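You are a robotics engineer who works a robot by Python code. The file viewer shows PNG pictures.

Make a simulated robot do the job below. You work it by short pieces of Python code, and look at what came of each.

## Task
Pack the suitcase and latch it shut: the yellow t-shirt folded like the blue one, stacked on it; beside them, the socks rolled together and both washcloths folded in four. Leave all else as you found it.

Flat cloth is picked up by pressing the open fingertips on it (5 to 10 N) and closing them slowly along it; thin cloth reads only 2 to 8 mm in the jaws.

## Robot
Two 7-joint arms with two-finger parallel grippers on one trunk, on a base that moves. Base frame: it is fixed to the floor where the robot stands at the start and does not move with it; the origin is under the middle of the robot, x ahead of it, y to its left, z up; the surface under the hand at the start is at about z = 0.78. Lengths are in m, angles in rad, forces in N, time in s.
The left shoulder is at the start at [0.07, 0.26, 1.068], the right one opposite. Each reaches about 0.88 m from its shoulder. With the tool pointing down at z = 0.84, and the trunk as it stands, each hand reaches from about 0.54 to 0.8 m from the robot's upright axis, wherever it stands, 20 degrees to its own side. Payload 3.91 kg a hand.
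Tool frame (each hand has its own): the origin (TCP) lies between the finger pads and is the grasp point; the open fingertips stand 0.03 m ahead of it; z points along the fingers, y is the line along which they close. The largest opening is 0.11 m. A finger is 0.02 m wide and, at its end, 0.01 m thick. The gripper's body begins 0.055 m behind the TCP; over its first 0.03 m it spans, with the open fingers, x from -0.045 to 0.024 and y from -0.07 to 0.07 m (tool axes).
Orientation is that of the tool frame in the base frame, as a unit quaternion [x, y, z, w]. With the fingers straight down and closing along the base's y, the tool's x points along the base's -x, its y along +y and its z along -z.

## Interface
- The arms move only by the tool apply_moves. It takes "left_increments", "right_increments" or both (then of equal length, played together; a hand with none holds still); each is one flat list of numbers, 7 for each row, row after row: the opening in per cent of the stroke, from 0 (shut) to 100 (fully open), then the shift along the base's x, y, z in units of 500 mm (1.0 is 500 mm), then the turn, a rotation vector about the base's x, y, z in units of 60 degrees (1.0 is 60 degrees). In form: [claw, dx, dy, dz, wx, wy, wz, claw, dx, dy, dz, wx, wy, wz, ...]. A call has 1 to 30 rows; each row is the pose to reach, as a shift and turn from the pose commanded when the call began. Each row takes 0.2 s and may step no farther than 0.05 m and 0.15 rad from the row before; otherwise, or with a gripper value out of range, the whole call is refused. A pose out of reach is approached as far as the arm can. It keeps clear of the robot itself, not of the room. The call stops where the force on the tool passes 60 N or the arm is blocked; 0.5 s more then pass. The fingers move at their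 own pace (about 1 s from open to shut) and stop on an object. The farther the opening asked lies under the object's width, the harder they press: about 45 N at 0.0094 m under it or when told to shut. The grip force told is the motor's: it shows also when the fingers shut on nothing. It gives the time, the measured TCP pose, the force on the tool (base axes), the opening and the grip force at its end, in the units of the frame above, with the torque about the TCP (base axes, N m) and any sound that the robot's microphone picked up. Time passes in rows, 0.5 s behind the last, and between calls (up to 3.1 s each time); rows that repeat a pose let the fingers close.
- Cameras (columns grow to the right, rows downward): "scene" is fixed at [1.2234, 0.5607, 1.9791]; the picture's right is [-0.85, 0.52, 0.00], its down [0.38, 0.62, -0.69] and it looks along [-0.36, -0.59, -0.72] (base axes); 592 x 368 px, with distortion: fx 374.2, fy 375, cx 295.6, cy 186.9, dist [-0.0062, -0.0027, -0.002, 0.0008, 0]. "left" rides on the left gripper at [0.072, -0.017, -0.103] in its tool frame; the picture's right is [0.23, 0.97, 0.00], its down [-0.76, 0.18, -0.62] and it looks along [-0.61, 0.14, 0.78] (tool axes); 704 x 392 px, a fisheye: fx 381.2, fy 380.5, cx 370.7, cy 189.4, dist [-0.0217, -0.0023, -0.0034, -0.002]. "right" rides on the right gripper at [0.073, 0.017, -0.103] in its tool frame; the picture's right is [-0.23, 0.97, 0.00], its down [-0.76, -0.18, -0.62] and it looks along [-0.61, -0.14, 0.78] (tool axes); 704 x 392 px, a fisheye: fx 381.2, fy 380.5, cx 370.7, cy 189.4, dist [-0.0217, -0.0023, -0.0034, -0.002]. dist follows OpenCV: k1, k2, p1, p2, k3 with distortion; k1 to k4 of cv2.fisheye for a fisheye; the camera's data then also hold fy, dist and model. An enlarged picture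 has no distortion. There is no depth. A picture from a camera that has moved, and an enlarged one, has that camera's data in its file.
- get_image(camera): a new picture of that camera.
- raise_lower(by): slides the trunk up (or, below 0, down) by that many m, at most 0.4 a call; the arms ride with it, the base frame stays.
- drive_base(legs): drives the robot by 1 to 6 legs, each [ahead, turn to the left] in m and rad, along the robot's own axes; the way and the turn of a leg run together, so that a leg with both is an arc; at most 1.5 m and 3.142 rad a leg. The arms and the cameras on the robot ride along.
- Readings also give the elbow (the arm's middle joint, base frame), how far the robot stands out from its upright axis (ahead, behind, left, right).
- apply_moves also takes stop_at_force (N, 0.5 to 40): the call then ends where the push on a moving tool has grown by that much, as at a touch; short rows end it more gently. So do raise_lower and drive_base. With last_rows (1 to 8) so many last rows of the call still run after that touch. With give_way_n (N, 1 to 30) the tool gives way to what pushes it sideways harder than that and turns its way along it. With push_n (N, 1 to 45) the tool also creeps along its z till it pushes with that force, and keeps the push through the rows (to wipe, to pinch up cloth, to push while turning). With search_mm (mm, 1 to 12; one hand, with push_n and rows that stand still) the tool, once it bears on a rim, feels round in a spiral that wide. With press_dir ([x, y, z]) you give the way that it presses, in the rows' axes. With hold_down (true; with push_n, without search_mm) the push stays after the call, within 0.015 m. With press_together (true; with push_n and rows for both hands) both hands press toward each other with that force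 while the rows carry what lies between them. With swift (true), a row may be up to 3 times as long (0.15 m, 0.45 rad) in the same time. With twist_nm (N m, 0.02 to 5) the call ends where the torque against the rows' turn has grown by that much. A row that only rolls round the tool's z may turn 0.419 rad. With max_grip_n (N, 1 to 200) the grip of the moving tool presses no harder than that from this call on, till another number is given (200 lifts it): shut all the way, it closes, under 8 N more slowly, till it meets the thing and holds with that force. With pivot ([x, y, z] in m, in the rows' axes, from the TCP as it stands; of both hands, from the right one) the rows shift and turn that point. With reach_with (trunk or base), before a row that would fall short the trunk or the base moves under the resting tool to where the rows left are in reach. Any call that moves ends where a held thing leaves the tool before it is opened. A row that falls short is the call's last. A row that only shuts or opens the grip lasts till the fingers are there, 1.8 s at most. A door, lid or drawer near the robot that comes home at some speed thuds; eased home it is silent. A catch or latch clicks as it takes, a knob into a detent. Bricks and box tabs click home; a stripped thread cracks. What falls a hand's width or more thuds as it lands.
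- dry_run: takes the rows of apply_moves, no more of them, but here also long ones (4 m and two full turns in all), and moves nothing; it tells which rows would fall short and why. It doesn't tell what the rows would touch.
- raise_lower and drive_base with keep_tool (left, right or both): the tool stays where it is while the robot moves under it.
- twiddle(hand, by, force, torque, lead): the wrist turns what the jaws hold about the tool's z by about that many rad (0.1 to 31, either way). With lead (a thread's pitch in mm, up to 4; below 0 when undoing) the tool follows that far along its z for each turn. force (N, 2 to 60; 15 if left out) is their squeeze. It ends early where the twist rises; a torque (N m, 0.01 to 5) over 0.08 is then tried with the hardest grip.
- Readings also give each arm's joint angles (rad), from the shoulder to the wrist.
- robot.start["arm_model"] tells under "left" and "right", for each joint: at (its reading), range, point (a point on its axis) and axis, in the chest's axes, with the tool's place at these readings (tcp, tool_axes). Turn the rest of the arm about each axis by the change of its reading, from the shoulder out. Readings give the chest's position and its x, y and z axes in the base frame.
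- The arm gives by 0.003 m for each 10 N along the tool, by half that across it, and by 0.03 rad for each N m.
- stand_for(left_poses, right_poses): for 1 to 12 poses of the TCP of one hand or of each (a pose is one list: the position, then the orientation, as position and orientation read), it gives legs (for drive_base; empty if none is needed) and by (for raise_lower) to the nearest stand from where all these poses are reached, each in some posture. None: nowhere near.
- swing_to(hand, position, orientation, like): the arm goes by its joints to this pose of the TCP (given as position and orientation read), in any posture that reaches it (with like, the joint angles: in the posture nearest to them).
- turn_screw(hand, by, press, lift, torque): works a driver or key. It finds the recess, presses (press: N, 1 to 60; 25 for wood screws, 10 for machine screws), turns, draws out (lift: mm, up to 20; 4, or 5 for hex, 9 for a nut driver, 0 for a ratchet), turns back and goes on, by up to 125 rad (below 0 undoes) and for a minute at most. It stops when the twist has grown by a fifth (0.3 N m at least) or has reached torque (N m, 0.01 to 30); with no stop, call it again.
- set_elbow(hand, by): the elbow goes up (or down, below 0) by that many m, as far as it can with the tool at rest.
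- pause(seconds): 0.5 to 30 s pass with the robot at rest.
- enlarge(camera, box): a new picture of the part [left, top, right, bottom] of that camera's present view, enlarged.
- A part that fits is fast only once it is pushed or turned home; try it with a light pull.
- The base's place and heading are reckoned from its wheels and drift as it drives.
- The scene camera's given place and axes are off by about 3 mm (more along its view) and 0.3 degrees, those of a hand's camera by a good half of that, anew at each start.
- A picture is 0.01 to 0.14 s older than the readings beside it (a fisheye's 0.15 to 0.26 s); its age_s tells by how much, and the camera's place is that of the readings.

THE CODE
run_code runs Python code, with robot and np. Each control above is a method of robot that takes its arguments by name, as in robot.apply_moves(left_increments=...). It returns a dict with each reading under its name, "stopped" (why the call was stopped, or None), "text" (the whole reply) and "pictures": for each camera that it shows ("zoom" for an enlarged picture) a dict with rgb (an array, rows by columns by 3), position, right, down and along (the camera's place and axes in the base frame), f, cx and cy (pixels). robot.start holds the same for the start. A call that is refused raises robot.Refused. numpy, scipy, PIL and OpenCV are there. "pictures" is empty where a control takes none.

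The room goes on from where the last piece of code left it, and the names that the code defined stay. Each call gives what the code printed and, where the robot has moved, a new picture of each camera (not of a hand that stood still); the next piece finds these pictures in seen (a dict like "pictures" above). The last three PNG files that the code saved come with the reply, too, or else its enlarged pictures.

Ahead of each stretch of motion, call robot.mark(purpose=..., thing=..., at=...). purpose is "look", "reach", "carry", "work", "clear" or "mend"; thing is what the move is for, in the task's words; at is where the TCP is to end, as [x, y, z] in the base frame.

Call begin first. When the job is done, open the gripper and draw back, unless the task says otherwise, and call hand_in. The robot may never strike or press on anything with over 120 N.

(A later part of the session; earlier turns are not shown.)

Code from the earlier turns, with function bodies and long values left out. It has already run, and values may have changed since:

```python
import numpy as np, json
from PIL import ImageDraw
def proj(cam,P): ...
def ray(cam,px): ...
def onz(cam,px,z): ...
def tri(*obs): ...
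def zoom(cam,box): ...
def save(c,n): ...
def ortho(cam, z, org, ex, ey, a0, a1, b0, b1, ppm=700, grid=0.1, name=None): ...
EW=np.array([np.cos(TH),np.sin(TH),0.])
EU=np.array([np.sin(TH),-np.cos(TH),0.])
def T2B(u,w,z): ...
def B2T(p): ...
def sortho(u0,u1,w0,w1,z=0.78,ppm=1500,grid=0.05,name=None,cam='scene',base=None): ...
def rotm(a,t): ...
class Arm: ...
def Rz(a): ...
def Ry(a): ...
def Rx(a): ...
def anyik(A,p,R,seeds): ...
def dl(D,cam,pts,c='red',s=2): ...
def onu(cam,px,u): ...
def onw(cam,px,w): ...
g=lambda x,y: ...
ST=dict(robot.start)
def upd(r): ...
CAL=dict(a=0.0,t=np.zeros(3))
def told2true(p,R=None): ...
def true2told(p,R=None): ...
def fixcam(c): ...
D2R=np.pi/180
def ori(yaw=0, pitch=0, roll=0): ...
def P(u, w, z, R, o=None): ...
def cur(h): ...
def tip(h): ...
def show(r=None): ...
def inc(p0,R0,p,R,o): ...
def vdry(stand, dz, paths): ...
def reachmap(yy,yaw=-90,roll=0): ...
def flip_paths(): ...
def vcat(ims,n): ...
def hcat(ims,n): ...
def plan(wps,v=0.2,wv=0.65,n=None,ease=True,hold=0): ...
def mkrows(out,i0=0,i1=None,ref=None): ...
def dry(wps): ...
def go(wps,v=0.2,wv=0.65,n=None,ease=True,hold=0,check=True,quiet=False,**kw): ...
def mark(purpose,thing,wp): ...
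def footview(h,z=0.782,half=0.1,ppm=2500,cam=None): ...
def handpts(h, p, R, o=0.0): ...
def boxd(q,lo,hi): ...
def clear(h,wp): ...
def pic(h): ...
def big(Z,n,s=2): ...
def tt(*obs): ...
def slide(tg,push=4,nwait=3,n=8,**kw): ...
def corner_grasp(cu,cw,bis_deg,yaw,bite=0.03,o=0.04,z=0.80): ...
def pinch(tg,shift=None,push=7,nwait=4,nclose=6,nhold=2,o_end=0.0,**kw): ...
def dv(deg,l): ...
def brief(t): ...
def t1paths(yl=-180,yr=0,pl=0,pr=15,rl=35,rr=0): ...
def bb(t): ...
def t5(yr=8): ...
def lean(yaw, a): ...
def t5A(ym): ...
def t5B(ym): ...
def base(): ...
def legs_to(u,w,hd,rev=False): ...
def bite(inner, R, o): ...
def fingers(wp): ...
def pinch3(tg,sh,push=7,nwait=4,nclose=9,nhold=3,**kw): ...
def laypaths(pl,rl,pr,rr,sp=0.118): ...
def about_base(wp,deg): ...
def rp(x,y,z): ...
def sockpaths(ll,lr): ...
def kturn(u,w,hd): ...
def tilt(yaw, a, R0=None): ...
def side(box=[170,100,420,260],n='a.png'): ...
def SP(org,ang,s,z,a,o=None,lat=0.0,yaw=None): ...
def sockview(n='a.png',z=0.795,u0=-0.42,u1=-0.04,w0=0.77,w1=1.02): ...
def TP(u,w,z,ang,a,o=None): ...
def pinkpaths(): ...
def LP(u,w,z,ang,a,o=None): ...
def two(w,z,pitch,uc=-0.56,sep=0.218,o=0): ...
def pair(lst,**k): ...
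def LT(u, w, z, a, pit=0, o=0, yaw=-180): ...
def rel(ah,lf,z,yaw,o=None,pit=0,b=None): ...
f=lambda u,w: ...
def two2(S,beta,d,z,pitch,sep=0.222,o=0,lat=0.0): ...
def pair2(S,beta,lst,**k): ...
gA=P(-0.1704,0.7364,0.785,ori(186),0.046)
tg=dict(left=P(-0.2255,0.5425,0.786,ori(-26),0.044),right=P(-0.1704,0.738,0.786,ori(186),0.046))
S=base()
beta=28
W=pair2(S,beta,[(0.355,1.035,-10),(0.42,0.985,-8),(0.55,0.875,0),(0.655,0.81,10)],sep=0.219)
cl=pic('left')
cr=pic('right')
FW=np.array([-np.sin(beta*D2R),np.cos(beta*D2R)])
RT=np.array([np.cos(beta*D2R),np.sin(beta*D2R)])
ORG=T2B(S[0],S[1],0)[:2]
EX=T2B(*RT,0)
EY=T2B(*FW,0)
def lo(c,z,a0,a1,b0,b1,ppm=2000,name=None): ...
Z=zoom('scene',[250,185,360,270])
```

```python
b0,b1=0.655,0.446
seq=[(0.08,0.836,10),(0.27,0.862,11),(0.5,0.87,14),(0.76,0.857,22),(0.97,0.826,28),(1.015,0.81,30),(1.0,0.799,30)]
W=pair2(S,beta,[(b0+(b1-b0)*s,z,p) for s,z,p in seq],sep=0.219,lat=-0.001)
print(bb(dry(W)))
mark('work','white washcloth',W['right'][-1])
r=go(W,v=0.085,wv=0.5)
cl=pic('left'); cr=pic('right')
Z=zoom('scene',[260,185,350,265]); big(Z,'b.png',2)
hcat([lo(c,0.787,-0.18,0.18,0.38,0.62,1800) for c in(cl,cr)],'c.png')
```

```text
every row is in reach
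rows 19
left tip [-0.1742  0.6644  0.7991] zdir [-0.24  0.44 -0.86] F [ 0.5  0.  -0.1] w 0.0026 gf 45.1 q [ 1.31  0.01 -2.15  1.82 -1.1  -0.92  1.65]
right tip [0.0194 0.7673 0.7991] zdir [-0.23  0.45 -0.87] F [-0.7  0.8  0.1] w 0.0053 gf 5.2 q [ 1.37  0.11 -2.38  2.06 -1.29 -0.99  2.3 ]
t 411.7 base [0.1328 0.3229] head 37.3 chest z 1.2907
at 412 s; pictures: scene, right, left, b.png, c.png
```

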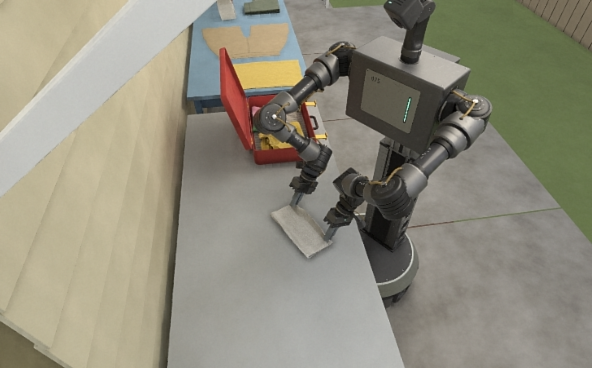

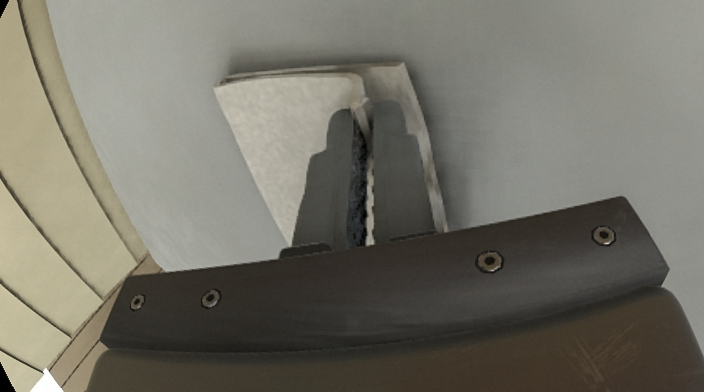

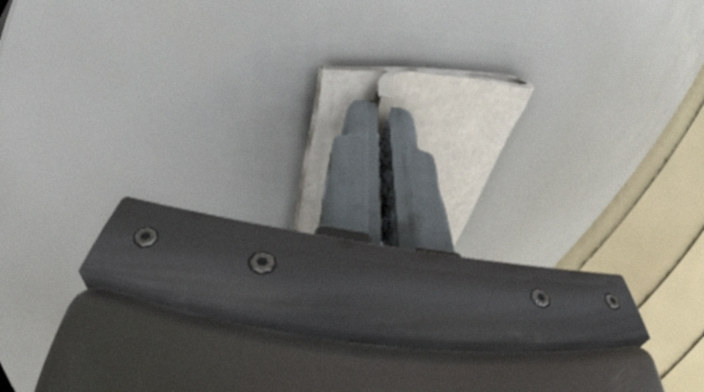

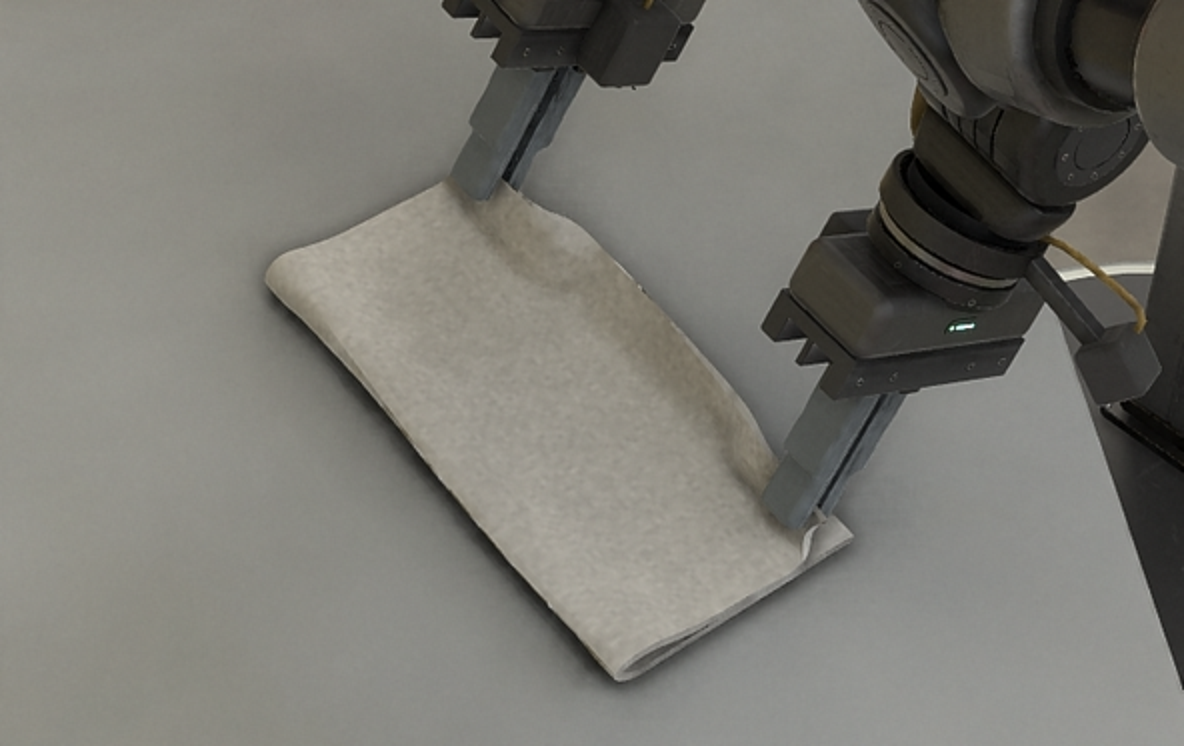

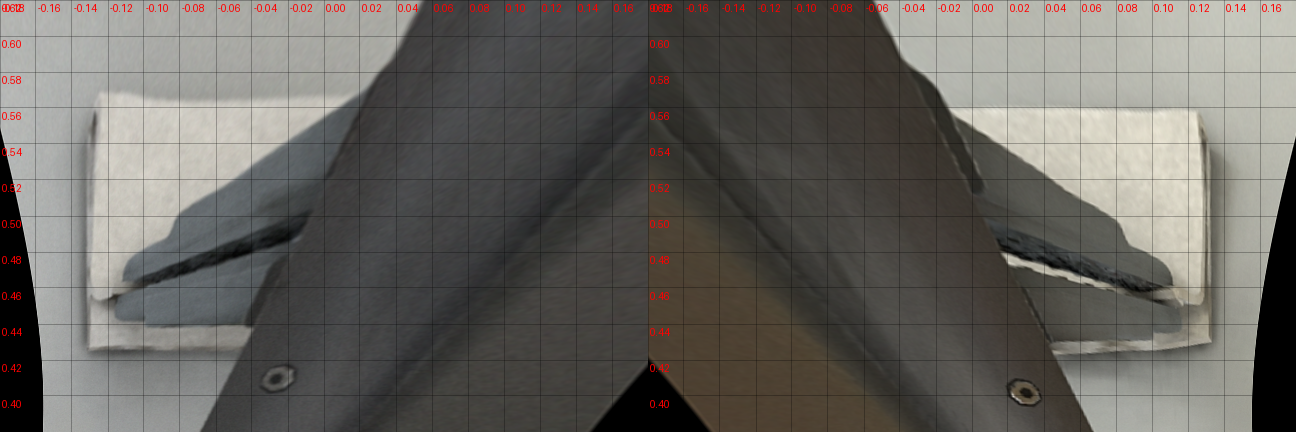

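```python
def LOC(a,b,z,yaw,pit=0,o=None):
    c=np.array(S[:2])+a*RT+b*FW; return P(*c,z,Rz(beta*D2R)@ori(yaw,pit),o)
Wl=[LOC(-0.1105,0.442,0.797,-90,28,0.016),LOC(-0.1105,0.415,0.796,-90,17,0.022),LOC(-0.112,0.415,0.83,-90,10,0.03)]
Wr=[LOC(0.1085,0.442,0.797,90,28,0.016),LOC(0.1085,0.415,0.796,90,17,0.022),LOC(0.108,0.417,0.83,94,10,0.03)]
mark('clear','white washcloth',Wr[-1])
r=go(dict(left=Wl,right=Wr),v=0.07,wv=0.5,quiet=True)
Wl=[LOC(-0.20,0.41,0.90,-90,5,0.03),rel(0.42,0.27,0.97,-95,0.03)]
Wr=[LOC(0.06,0.455,0.875,135,3,0.05),LOC(0.0,0.491,0.86,180,0,0.06)]
mark('reach','white washcloth',LOC(0.0,0.491,0.789,180))
r=go(dict(left=Wl,right=Wr),v=0.2,wv=0.68)
cl=pic('left'); cr=pic('right')
Z=zoom('scene',[260,185,350,265]); big(Z,'b.png',2)
hcat([lo(c,0.788,-0.18,0.18,0.38,0.62,1800) for c in(Z,cr)],'c.png')
```

```text
rows 14
left tip [-0.3362  0.4919  0.9699] zdir [-0.  0. -1.] F [0.2 0.4 0. ] w 0.03 gf 0.0 q [ 1.78  0.72 -1.99  2.22 -1.25 -0.05  1.37]
right tip [-0.0976  0.7567  0.8597] zdir [-0.    0.01 -1.  ] F [ 0.1  0.  -0.3] w 0.0594 gf 0.1 q [ 1.6   0.1  -2.16  1.66 -0.99 -0.02  0.14]
t 417.1 base [0.1328 0.3229] head 37.3 chest z 1.2911
at 417 s; pictures: scene, right, left, b.png, c.png
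```

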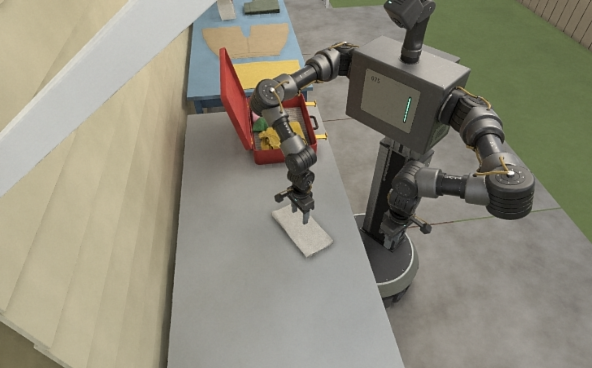

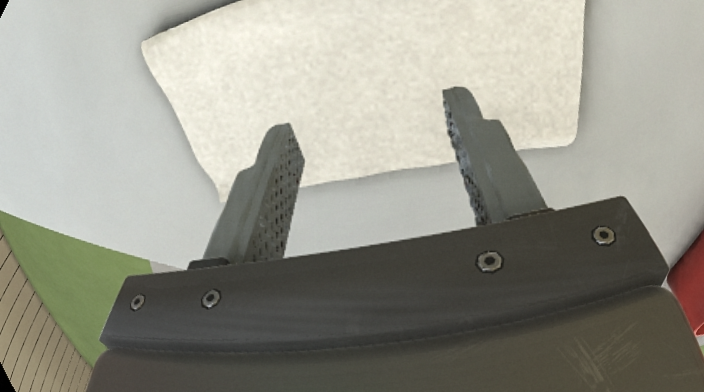

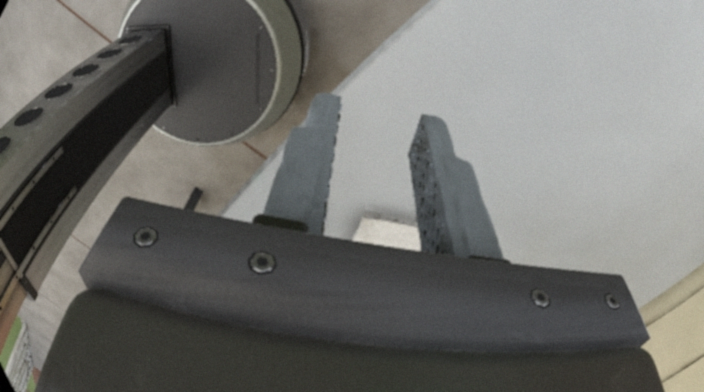

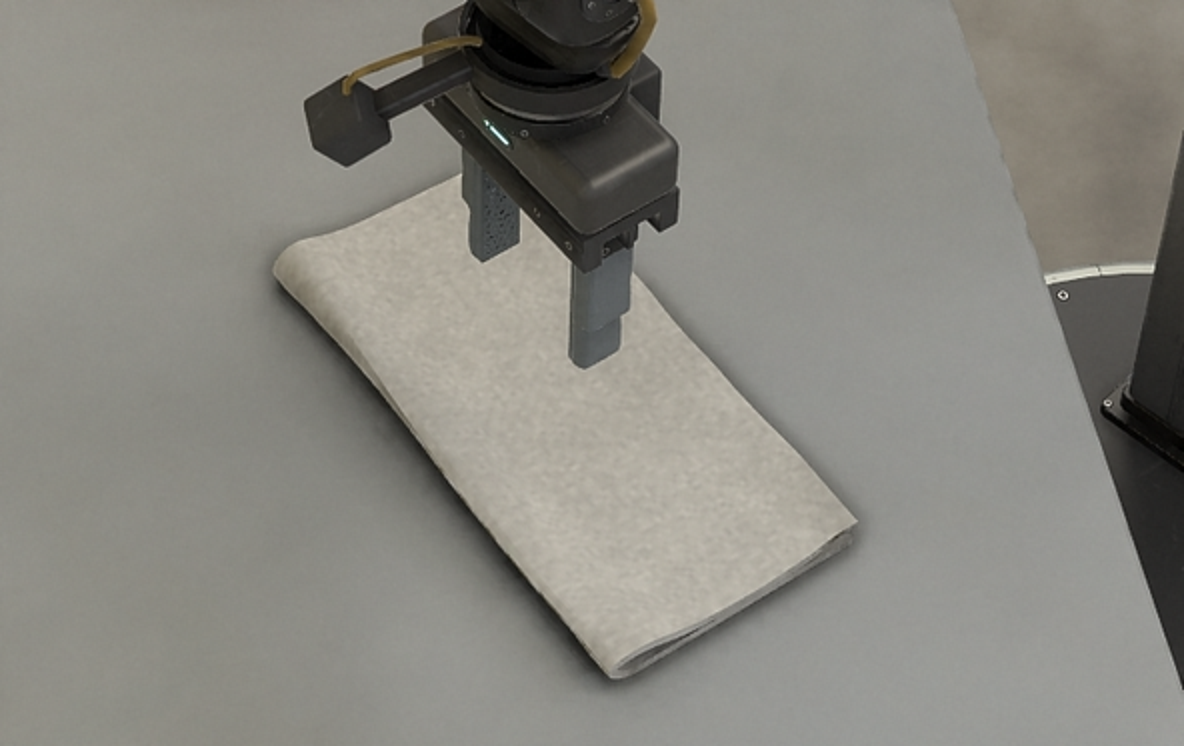

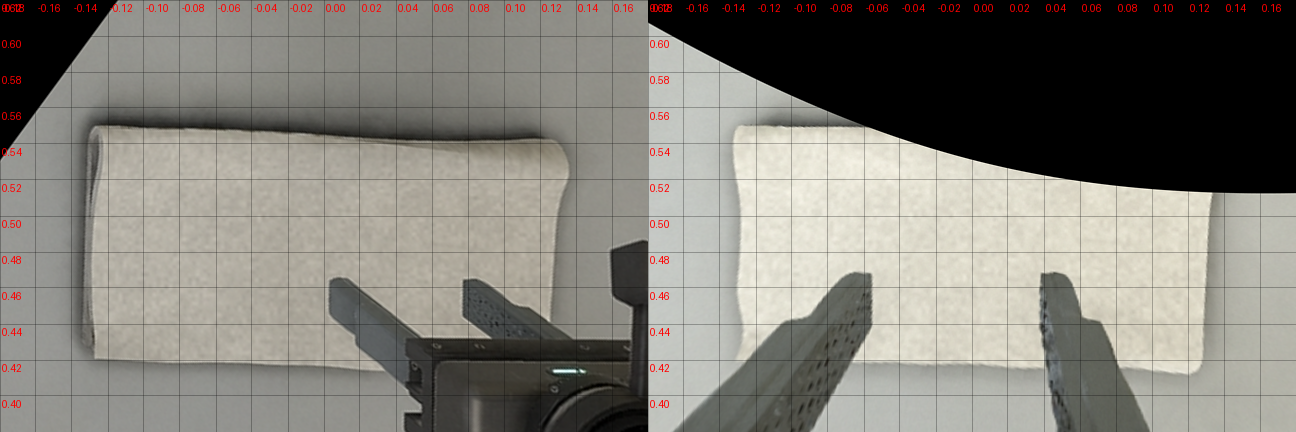

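```python
wp=LOC(0.0,0.485,0.80,178.5,0,0.06)
go(dict(right=[wp]),v=0.12,quiet=True)
r=pinch3(dict(right=LOC(0.0,0.485,0.789,178.5,0,0.06)),dict(right=(0,0,0)),push=8,nwait=4,nclose=11,nhold=6)
cr=pic('right')
Z=zoom('scene',[260,185,350,265]); big(Z,'b.png',2)
hcat([lo(c,0.788,-0.18,0.18,0.38,0.62,1800) for c in(Z,cr)],'c.png')
```

```text
left tip [-0.3361  0.4915  0.97  ] zdir [-0.  0. -1.] F [ 0.3  0.2 -0.1] w 0.03 gf 0.0 q [ 1.78  0.72 -1.99  2.22 -1.25 -0.04  1.37]
right tip [-0.095   0.7504  0.7868] zdir [ 0.  0. -1.] F [-0.3 -1.3  8. ] w 0.0089 gf 38.7 q [ 1.43  0.08 -2.17  1.51 -0.96 -0.1   0.06]
t 434.8 base [0.1328 0.3229] head 37.3 chest z 1.29
at 435 s; pictures: scene, right, b.png, c.png
```

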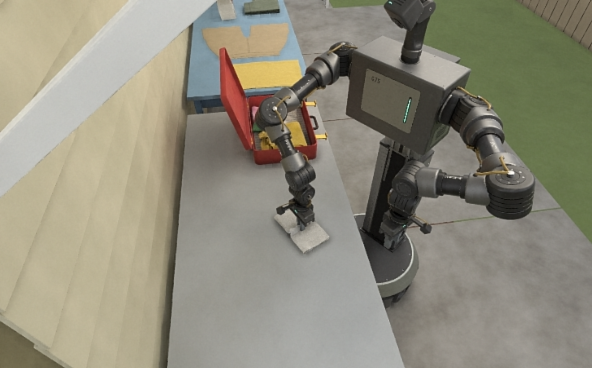

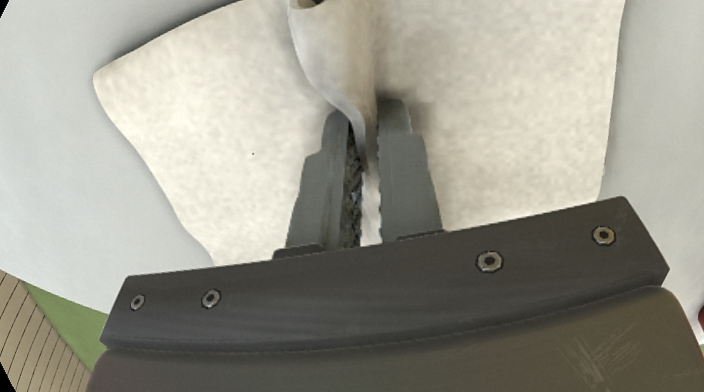

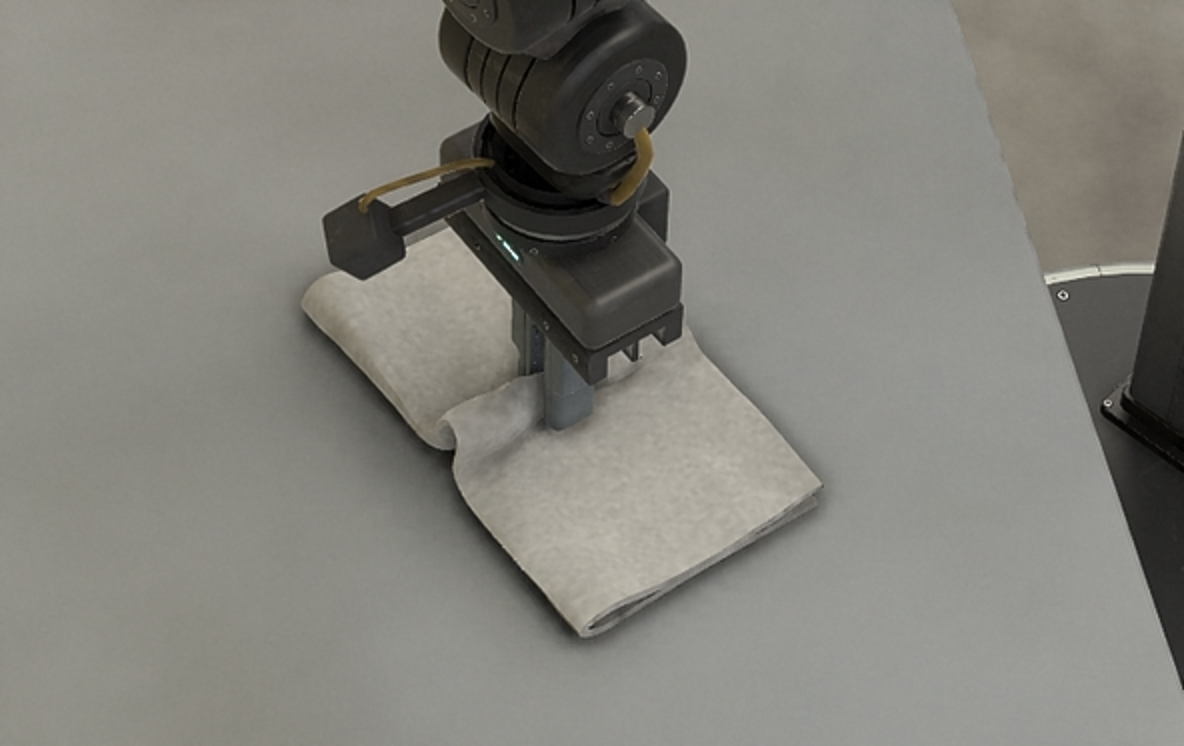

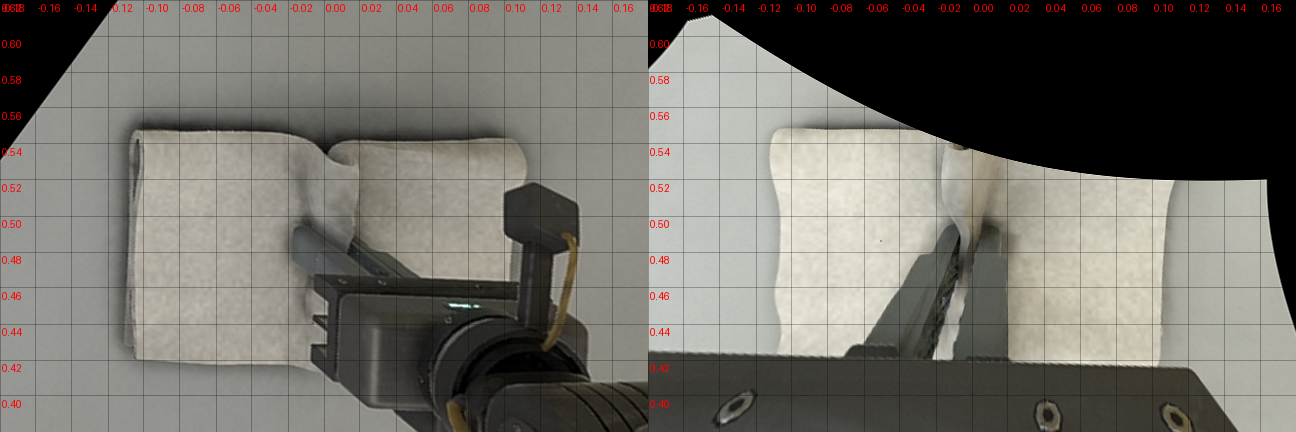

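```python
Wr=[LOC(0.0,0.485,0.83,178.5,0,0),LOC(0.0,0.485,0.91,179,0,0),rel(0.47,-0.13,1.03,180,0)]
mark('work','white washcloth',Wr[-1])
r=go(dict(right=Wr),v=0.1)
Z=zoom('scene',[255,140,355,240]); big(Z,'b.png',2)
def RT_(u,w,z,a,pit=0,o=0,yaw=180): return P(u,w,z,rotm(EU,pit*D2R)@tilt(180,a,ori(yaw)),o)
ww=0.692
lay=[RT_(0.812,ww,0.98,10),RT_(0.812,ww,0.935,12),RT_(0.72,ww,0.878,18),RT_(0.635,ww,0.81,24),RT_(0.60,ww,0.81,15),RT_(0.60,0.72,0.95,0)]
lid=[P(0.55,0.85,1.10,ori(130,20)),P(0.55,0.96,1.21,ori(90,32)),P(0.55,1.02,1.125,ori(90,32)),P(0.55,0.80,1.12,ori(90,40)),P(0.55,0.66,1.0,ori(90,48)),P(0.55,0.62,0.885,ori(90,52))]
lat=[P(0.665,0.53,0.83,ori(90,60)),P(0.665,0.57,0.83,ori(90,60)),P(0.665,0.60,0.88,ori(90,60)),P(0.53,0.52,0.88,ori(90,60)),P(0.387,0.53,0.83,ori(90,60)),P(0.387,0.60,0.88,ori(90,60))]
hold=P(0.47,0.74,0.895,ori(-90,0)); idle=P(0.22,0.62,1.0,ori(-90,0))
for st in [(0.48,0.25,0),(0.48,0.20,0),(0.45,0.20,0),(0.45,0.16,0),(0.42,0.20,-8),(0.50,0.20,8)]:
    print(st,bb(vdry(st,0.222,dict(right=lay+lid+lat,left=[idle]*12+[hold]*6))['text']))
```

```text
rows 15
left tip [-0.3366  0.4924  0.9696] zdir [-0.  0. -1.] F [0.3 0.  0.1] w 0.03 gf 0.0 q [ 1.78  0.72 -1.99  2.22 -1.25 -0.05  1.37]
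right tip [-0.048   0.7763  1.0273] zdir [ 0.   -0.01 -1.  ] F [-0.1 -0.5 -0.4] w 0.0083 gf 36.1 q [ 1.92  0.31 -1.97  1.97 -1.18  0.2   0.06]
t 438.4 base [0.1328 0.3229] head 37.3 chest z 1.2911
(0.48, 0.25, 0) right : row 11, 12, 13, 14, 15, 16, 17, 18 (row 11: joint 2, 5 at its end; short by 0.059 m and 0.035 rad; the last pose is in reach with the trunk moved by 0.05 m)
(0.48, 0.2, 0) right : row 11, 12, 13, 14, 15, 16, 17, 18 (row 11: the arm would meet the robot's body; short by 0.018 m and 0.017 rad)
(0.45, 0.2, 0) right : row 11, 12, 13, 14, 15, 16, 17, 18 (row 11: the arm would meet the robot's body; short by 0.019 m and 0.017 rad)
(0.45, 0.16, 0) right : row 9, 12, 13, 14, 15, 16, 17, 18 (row 9: joint 3 at its end; short by 0.047 m and 0.0 rad)
(0.42, 0.2, -8) right : row 9, 12, 13, 14, 15, 16, 17, 18 (row 9: joint 3 at its end; short by 0.024 m and 0.0 rad)
(0.5, 0.2, 8) right : row 11, 12, 13, 14, 15, 16, 17, 18 (row 11: joint 2, 5, 7 at its end; short by 0.025 m and 0.017 rad; the last pose is in reach with the trunk moved by 0.05 m)
at 440 s; pictures: scene, right, b.png
```

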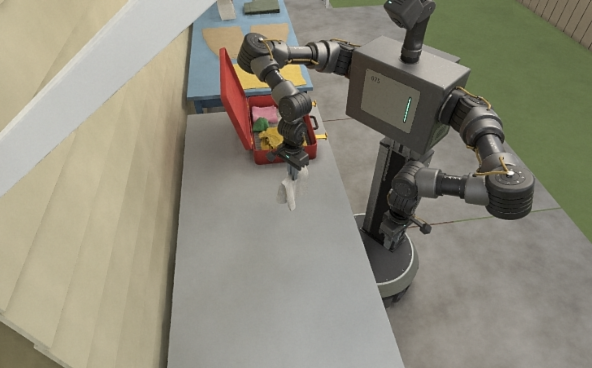

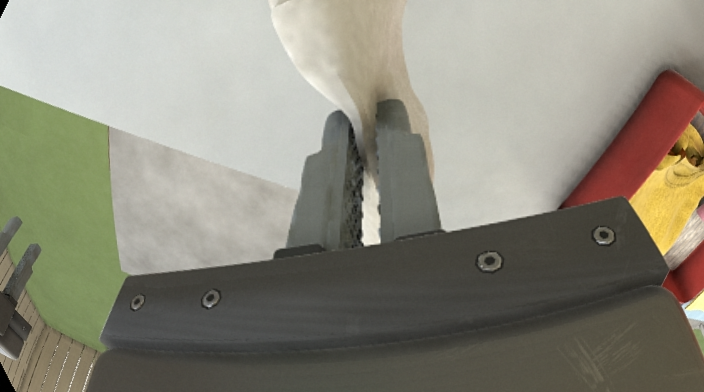

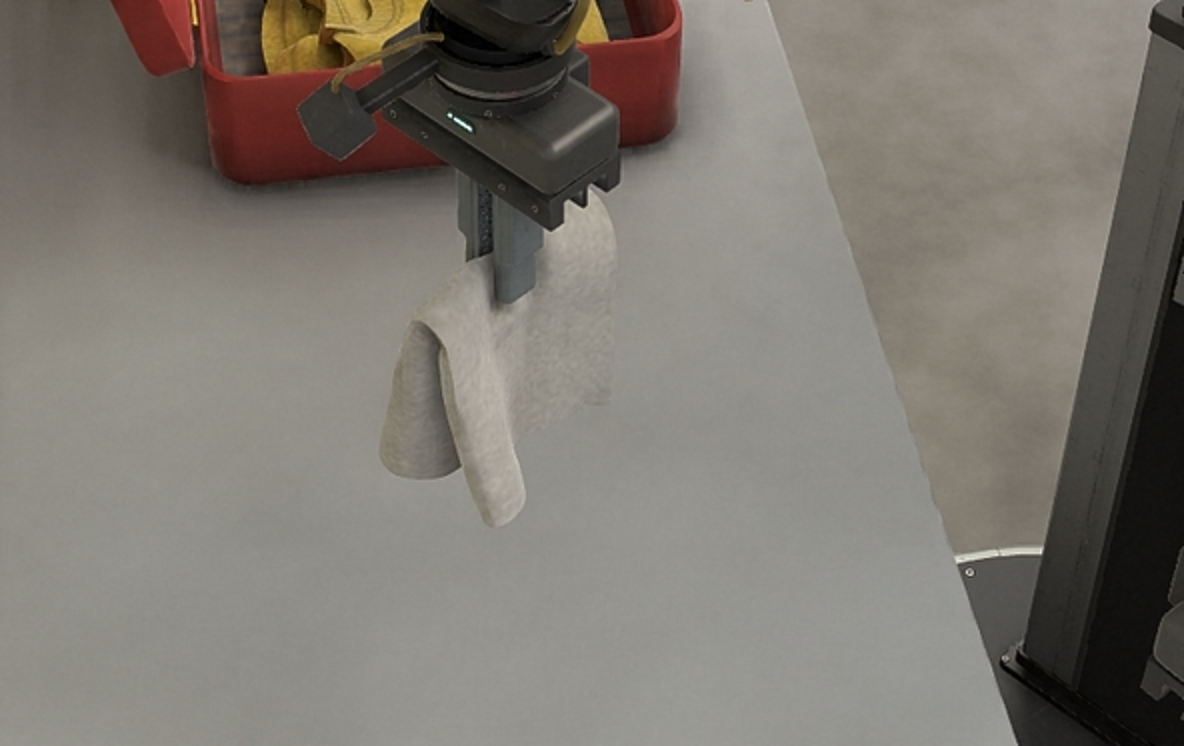

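```python
def lidp(y,pe,u=0.55): return [P(u,0.85,1.10,ori((180+y)/2,20)),P(u,0.96,1.21,ori(y,32)),P(u,1.02,1.125,ori(y,32)),P(u,0.90,1.15,ori(y,33)),P(u,0.80,1.12,ori(y,35)),P(u,0.67,1.0,ori(y,pe)),P(u,0.62,0.885,ori(y,pe)),P(u,0.59,0.87,ori(y,pe))]
def latp(y,pe,ro=0): return [P(0.665,0.53,0.86,ori(y,pe,ro)),P(0.665,0.565,0.826,ori(y,pe,ro)),P(0.665,0.60,0.88,ori(y,pe,ro)),P(0.53,0.52,0.89,ori(y,pe,ro)),P(0.387,0.53,0.85,ori(y,pe,ro)),P(0.387,0.565,0.826,ori(y,pe,ro)),P(0.387,0.60,0.88,ori(y,pe,ro))]
for st in [(0.48,0.22,0),(0.45,0.19,0),(0.45,0.10,0)]:
  for dz in (0.222,0.30):
    for y in(90,270):
        print(st,dz,'lid',y,bb(vdry(st,dz,dict(right=lidp(y,40),left=[idle]*8))['text'])[:150])
    for pe,ro in((45,0),(35,0),(35,-20)):
        print(st,dz,'lat',pe,ro,bb(vdry(st,dz,dict(right=latp(180,pe,ro),left=[hold]*7))['text'])[:150])
```

```text
(0.48, 0.22, 0) 0.222 lid 90 right : row 7, 8 (row 7: joint 2, 5 at its end; short by 0.073 m and 0.0 rad; the last pose is in reach with the trunk moved by 0.05 m)
(0.48, 0.22, 0) 0.222 lid 270 right : row 7, 8 (row 7: joint 2, 5 at its end; short by 0.071 m and 0.0 rad)
(0.48, 0.22, 0) 0.222 lat 45 0 right : row 1, 2, 3, 4, 5, 6, 7 (row 1: joint 3, 4 at its end; short by 0.113 m and 0.349 rad)
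(0.48, 0.22, 0) 0.222 lat 35 0 right : row 1, 2, 3, 4, 5, 6, 7 (row 1: joint 3, 4 at its end; short by 0.088 m and 0.227 rad)
(0.48, 0.22, 0) 0.222 lat 35 -20 right : row 1 (row 1: joint 3, 4 at its end; short by 0.095 m and 0.262 rad)
(0.48, 0.22, 0) 0.3 lid 90 right : row 7, 8 (row 7: joint 2, 5 at its end; short by 0.063 m and 0.0 rad)
(0.48, 0.22, 0) 0.3 lid 270 right : row 7, 8 (row 7: joint 2, 5 at its end; short by 0.063 m and 0.0 rad)
(0.48, 0.22, 0) 0.3 lat 45 0 right : row 1, 2, 3, 4, 5, 6, 7 (row 1: joint 3, 5 at its end; short by 0.114 m and 0.297 rad)
(0.48, 0.22, 0) 0.3 lat 35 0 right : row 1, 2, 3, 4, 5, 6, 7 (row 1: joint 3, 5 at its end; short by 0.079 m and 0.157 rad)
(0.48, 0.22, 0) 0.3 lat 35 -20 right : row 4 (row 4: joint 5, 7 at its end; short by 0.011 m and 0.0 rad)
(0.45, 0.19, 0) 0.222 lid 90 right : row 8 (row 8: joint 2, 3, 5 at its end; short by 0.033 m and 0.0 rad)
(0.45, 0.19, 0) 0.222 lid 270 right : row 8 (row 8: joint 2, 3, 5 at its end; short by 0.033 m and 0.0 rad)
(0.45, 0.19, 0) 0.222 lat 45 0 right : row 1, 2, 3, 4, 5, 6, 7 (row 1: joint 3, 4 at its end; short by 0.094 m and 0.297 rad)
(0.45, 0.19, 0) 0.222 lat 35 0 right : row 1, 2, 3, 4, 5, 6, 7 (row 1: joint 3, 4 at its end; short by 0.065 m and 0.157 rad)
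(0.45, 0.19, 0) 0.222 lat 35 -20 every row is in reach
(0.45, 0.19, 0) 0.3 lid 90 right : row 8 (row 8: joint 3, 5 at its end; short by 0.029 m and 0.0 rad)
(0.45, 0.19, 0) 0.3 lid 270 right : row 8 (row 8: joint 3, 5 at its end; short by 0.029 m and 0.0 rad)
(0.45, 0.19, 0) 0.3 lat 45 0 right : row 1, 2, 3, 4, 5, 6, 7 (row 1: joint 3, 5 at its end; short by 0.102 m and 0.262 rad)
(0.45, 0.19, 0) 0.3 lat 35 0 right : row 1, 4, 5, 6, 7 (row 1: joint 3, 5 at its end; short by 0.057 m and 0.122 rad)
(0.45, 0.19, 0) 0.3 lat 35 -20 every row is in reach
(0.45, 0.1, 0) 0.222 lid 90 right : row 2, 3, 4 (row 2: joint 3 at its end; short by 0.064 m and 0.349 rad)
(0.45, 0.1, 0) 0.222 lid 270 right : row 2, 3, 4 (row 2: joint 3 at its end; short by 0.076 m and 0.419 rad)
(0.45, 0.1, 0) 0.222 lat 45 0 right : row 1, 4, 5, 6 (row 1: joint 3, 5 at its end; short by 0.033 m and 0.14 rad)
(0.45, 0.1, 0) 0.222 lat 35 0 every row is in reach
(0.45, 0.1, 0) 0.222 lat 35 -20 every row is in reach
(0.45, 0.1, 0) 0.3 lid 90 right : row 2, 3, 4 (row 2: joint 3 at its end; short by 0.047 m and 0.262 rad)
(0.45, 0.1, 0) 0.3 lid 270 right : row 2, 3, 4 (row 2: joint 3 at its end; short by 0.057 m and 0.314 rad)
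(0.45, 0.1, 0) 0.3 lat 45 0 left : row 1, 2, 3, 4, 5, 6, 7 (row 1: joint 2, 3 at its end; short by 0.023 m and 0.0 rad) | right : row 2, 3 (row 2: joint 3 at its end; short by 0.
(0.45, 0.1, 0) 0.3 lat 35 0 left : row 1, 2, 3, 4, 5, 6, 7 (row 1: joint 2, 3 at its end; short by 0.023 m and 0.0 rad)
(0.45, 0.1, 0) 0.3 lat 35 -20 left : row 1, 2, 3, 4, 5, 6, 7 (row 1: joint 2, 3 at its end; short by 0.023 m and 0.0 rad)
at 440 s; pictures: scene
```

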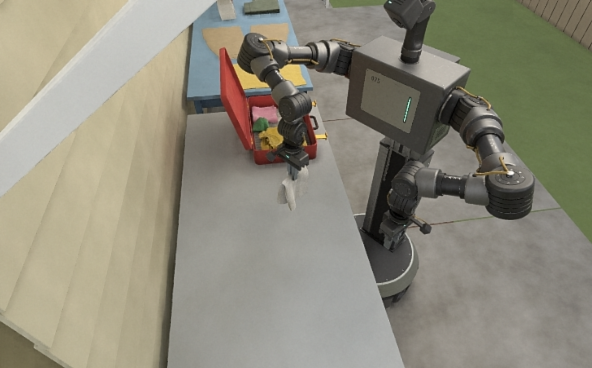

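```python
def lidp(u,pt,pe,ro): return [P(u,0.85,1.10,ori(135,25)),P(u,0.96,1.21,ori(90,pt)),P(u,1.02,1.125,ori(90,pt)),P(u,0.90,1.15,ori(90,pt)),P(u,0.80,1.12,ori(90,40,ro/2)),P(u,0.67,1.0,ori(90,pe,ro)),P(u,0.62,0.885,ori(90,pe,ro)),P(u,0.595,0.865,ori(90,pe,ro))]
for st in [(0.46,0.17,0),(0.47,0.15,0),(0.46,0.19,0)]:
    print(st,'lay',bb(vdry(st,0.222,dict(right=lay,left=[idle]*6))['text'])[:150])
    for u,pt,pe,ro in((0.55,42,40,0),(0.58,45,40,-15),(0.55,50,45,-20),(0.53,45,35,0)):
        print(st,'lid',u,pt,pe,ro,bb(vdry(st,0.222,dict(right=lidp(u,pt,pe,ro),left=[idle]*8))['text'])[:150])
    for pe,ro in((42,-20),(35,-15),(45,-30)):
        print(st,'lat',pe,ro,bb(vdry(st,0.222,dict(right=latp(180,pe,ro),left=[hold]*7))['text'])[:150])
```

```text
(0.46, 0.17, 0) lay every row is in reach
(0.46, 0.17, 0) lid 0.55 42 40 0 every row is in reach
(0.46, 0.17, 0) lid 0.58 45 40 -15 every row is in reach
(0.46, 0.17, 0) lid 0.55 50 45 -20 every row is in reach
(0.46, 0.17, 0) lid 0.53 45 35 0 every row is in reach
(0.46, 0.17, 0) lat 42 -20 right : row 4, 5, 6, 7 (row 4: the arm would meet the robot's body; short by 0.018 m and 0.0 rad)
(0.46, 0.17, 0) lat 35 -15 right : row 4, 5 (row 4: joint 3 at its end; short by 0.076 m and 0.0 rad)
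(0.46, 0.17, 0) lat 45 -30 every row is in reach
(0.47, 0.15, 0) lay every row is in reach
(0.47, 0.15, 0) lid 0.55 42 40 0 every row is in reach
(0.47, 0.15, 0) lid 0.58 45 40 -15 every row is in reach
(0.47, 0.15, 0) lid 0.55 50 45 -20 every row is in reach
(0.47, 0.15, 0) lid 0.53 45 35 0 every row is in reach
(0.47, 0.15, 0) lat 42 -20 right : row 4, 5, 6, 7 (row 4: the arm would meet the robot's body; short by 0.023 m and 0.0 rad)
(0.47, 0.15, 0) lat 35 -15 right : row 4 (row 4: joint 3, 5 at its end; short by 0.04 m and 0.0 rad)
(0.47, 0.15, 0) lat 45 -30 every row is in reach
(0.46, 0.19, 0) lay every row is in reach
(0.46, 0.19, 0) lid 0.55 42 40 0 right : row 8 (row 8: joint 2, 3, 5 at its end; short by 0.029 m and 0.0 rad)
(0.46, 0.19, 0) lid 0.58 45 40 -15 every row is in reach
(0.46, 0.19, 0) lid 0.55 50 45 -20 right : row 7 (row 7: the arm can't take that pose from this posture; short by 0.039 m and 0.0 rad)
(0.46, 0.19, 0) lid 0.53 45 35 0 every row is in reach
(0.46, 0.19, 0) lat 42 -20 right : row 4, 5, 6, 7 (row 4: the arm would meet the robot's body; short by 0.025 m and 0.0 rad)
(0.46, 0.19, 0) lat 35 -15 right : row 1 (row 1: joint 4 at its end; short by 0.019 m and 0.052 rad)
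(0.46, 0.19, 0) lat 45 -30 every row is in reach
at 440 s; pictures: scene
```

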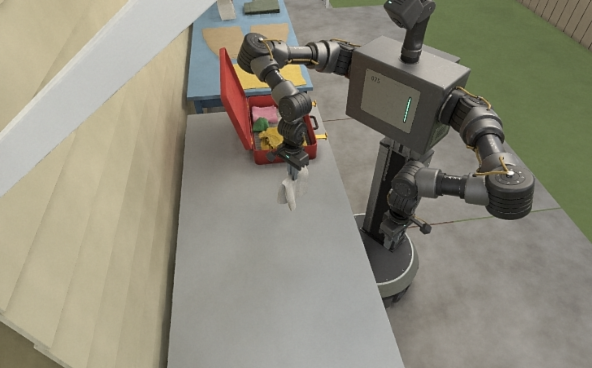

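```python
mark('carry','white washcloth',RT_(0.635,ww,0.81,24))
L=legs_to(0.495,0.158,0,rev=True); print(L)
r=upd(robot.drive_base(legs=L)); show(r)
cl=pic('left'); cr=pic('right')
def rimview(c,name,u0=0.26,u1=0.82,w0=0.50,w1=0.94,z=0.867,ppm=2000):
    I=ortho(c,z,[0,0],EU,EW,u0,u1,w0,w1,ppm=ppm,grid=0.02); D=ImageDraw.Draw(I); f=lambda u,w:((u-u0)*ppm,(w1-w)*ppm)
    D.line([f(.305,.908),f(.305,.610),f(.752,.610),f(.752,.908),f(.305,.908)],fill='cyan',width=1); I.save(name); return I
rimview(cl,'a.png'); rimview(cr,'b.png')
Zt=zoom('scene',[280,55,330,105]); big(Zt,'c.png',2); print(proj(Zt,T2B(*tip('right')))*2)
```

```text
[[0.0, 0.4916386017144917], [-0.39796058358985836, 0.0], [0.0, -1.1434276528031733]]
left tip [0.2292 0.577  0.9698] zdir [ 0.  0. -1.] F [ 0.4 -0.   0.1] w 0.03 gf 0.0 q [ 1.78  0.72 -1.98  2.22 -1.25 -0.04  1.37]
right tip [0.6308 0.6242 1.0271] zdir [-0. -0. -1.] F [ 0.1 -0.4 -0.4] w 0.0083 gf 34.7 q [ 1.92  0.31 -1.97  1.97 -1.18  0.2   0.06]
t 446.9 base [0.497  0.1558] head -0.2 chest z 1.2911
[573.7024 329.3537]
at 448 s; pictures: scene, right, left, a.png, b.png, c.png
```

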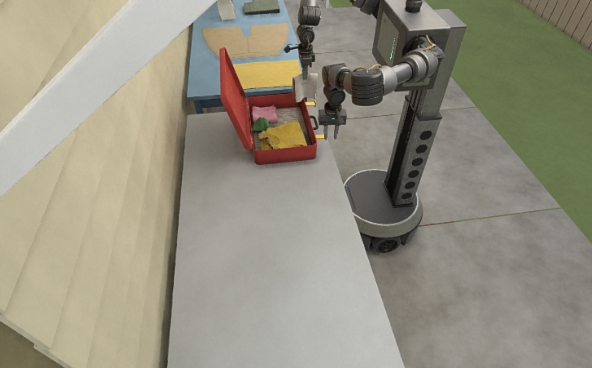

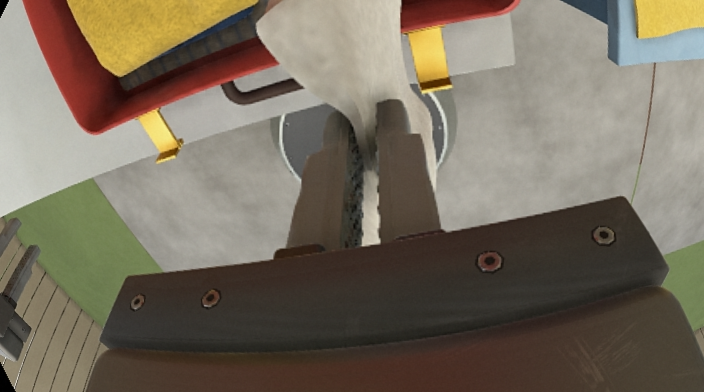

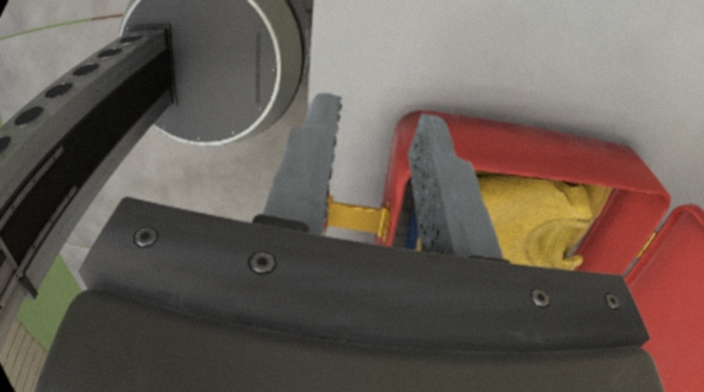

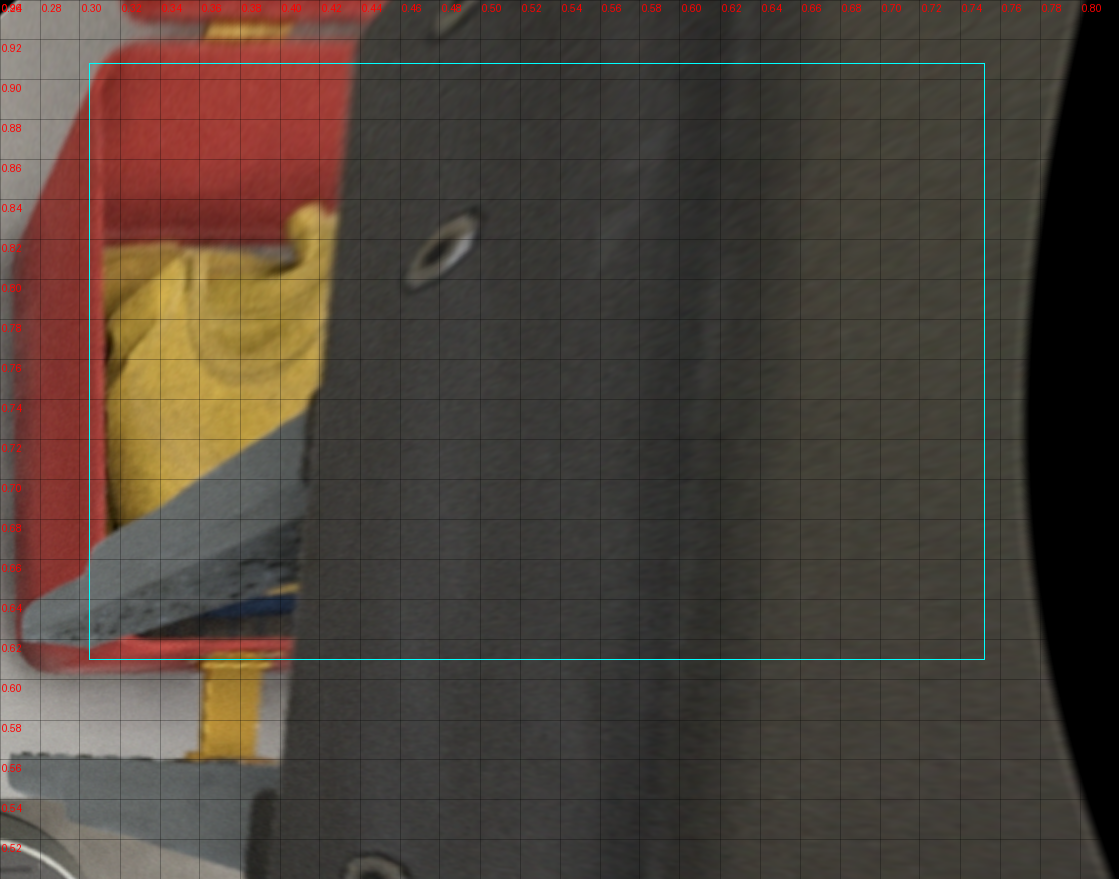

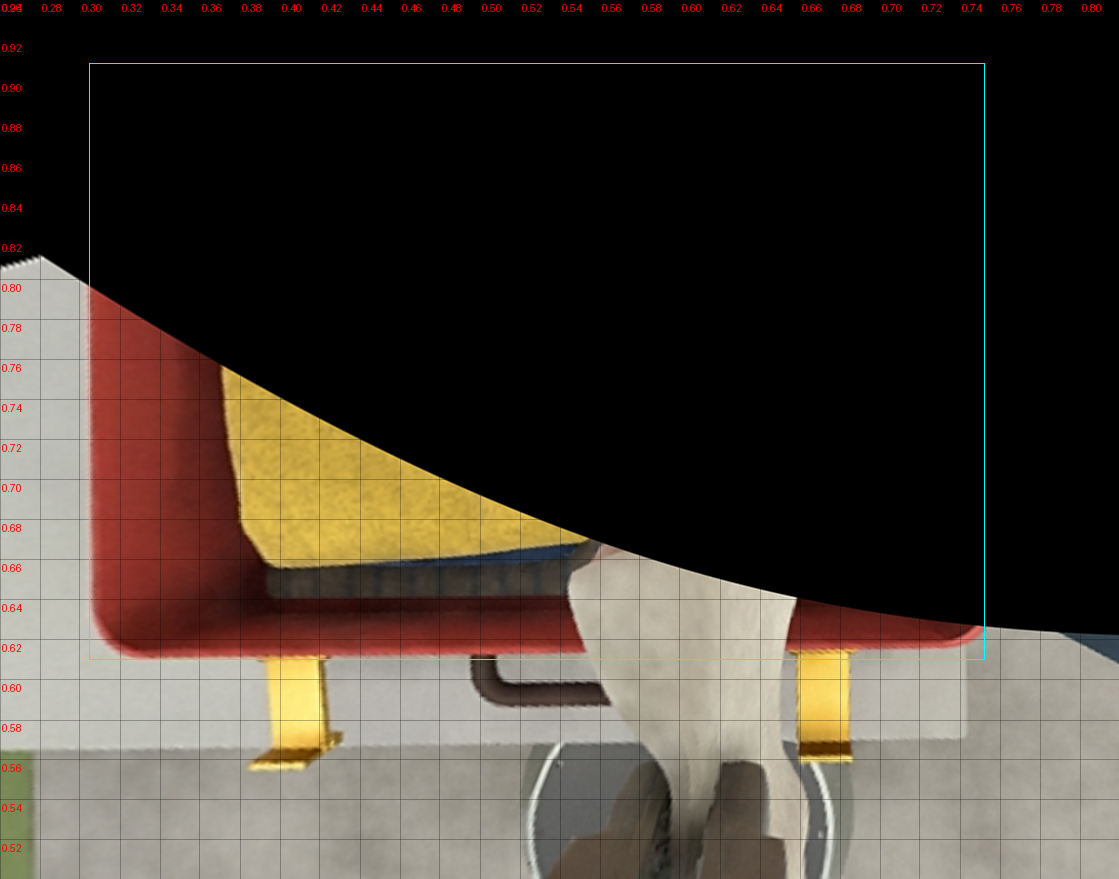

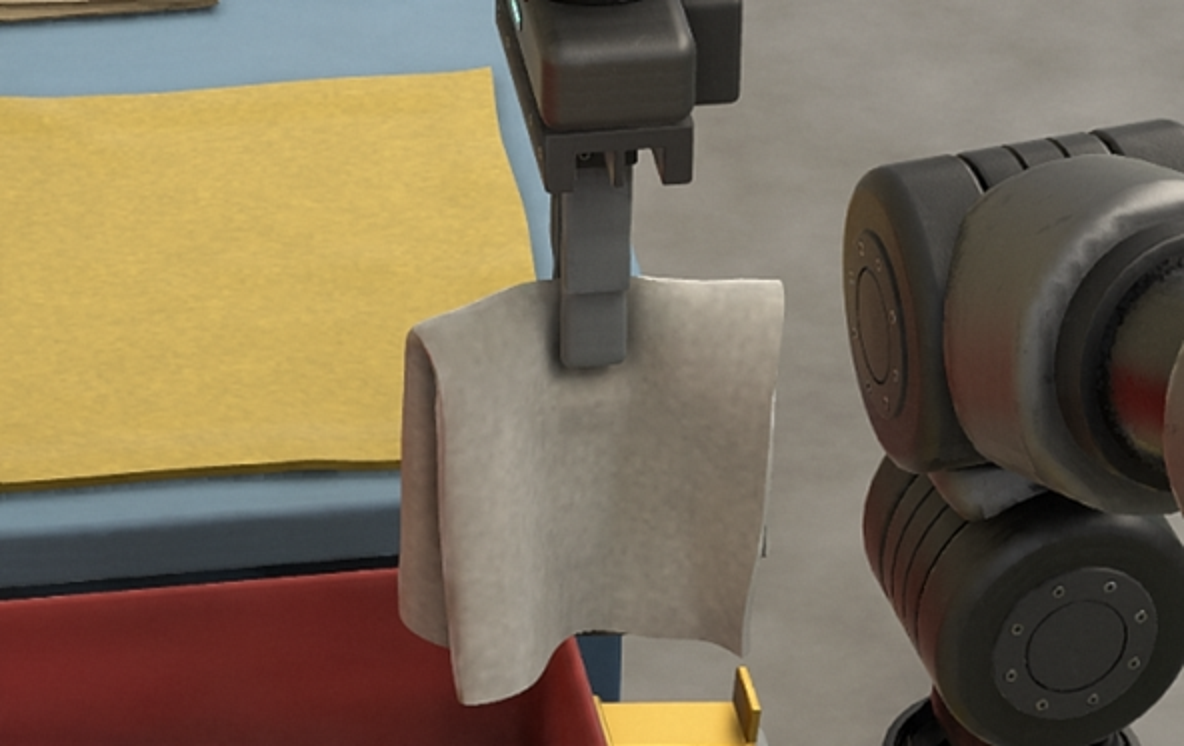

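```python
CAL['t']=CAL['t']+T2B(-0.001,-0.004,0)
ww=0.694
pl=[RT_(0.745,0.67,1.02,5),RT_(0.812,ww,0.98,10),RT_(0.812,ww,0.935,12),RT_(0.77,ww,0.908,15),RT_(0.72,ww,0.878,18),RT_(0.672,ww,0.838,20),RT_(0.638,ww,0.813,22),RT_(0.622,ww,0.806,25)]
for w_ in pl[-4:]: print(clear('right',(w_[0],w_[1],0.009)))
print(bb(dry(dict(right=pl))))
mark('carry','white washcloth',pl[-1])
r=go(dict(right=pl[:3]),v=0.16,quiet=True)
r=go(dict(right=pl[3:]),v=0.08)
Zs=zoom('scene',[255,92,315,132]); big(Zs,'b.png',2)
```

```text
{'finger': (0.019, 0.205, 0.092), 'body': (0.078, 0.203, 0.156), 'cam': (0.142, 0.15, 0.212), 'wrist': (0.165, 0.201, 0.242)}
{'finger': (0.057, 0.206, 0.051), 'body': (0.043, 0.193, 0.113), 'cam': (0.127, 0.138, 0.171), 'wrist': (0.124, 0.19, 0.198)}
{'finger': (0.068, 0.205, 0.026), 'body': (0.033, 0.191, 0.085), 'cam': (0.125, 0.131, 0.144), 'wrist': (0.098, 0.182, 0.169)}
{'finger': (0.068, 0.205, 0.018), 'body': (0.033, 0.192, 0.072), 'cam': (0.121, 0.128, 0.134), 'wrist': (0.086, 0.179, 0.156)}
every row is in reach
rows 17
left tip [0.2278 0.5729 0.9697] zdir [ 0.  0. -1.] F [ 0.4 -0.1  0. ] w 0.03 gf 0.0 q [ 1.77  0.72 -1.99  2.22 -1.25 -0.05  1.37]
right tip [0.6215 0.6939 0.8065] zdir [ 0.43 -0.   -0.91] F [0.  0.2 0.4] w 0.0083 gf 34.6 q [ 1.4  -0.24 -2.34  0.93 -1.3   0.14 -0.33]
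t 454.4 base [0.496  0.1518] head -0.2 chest z 1.2921
at 454 s; pictures: scene, right, b.png
```

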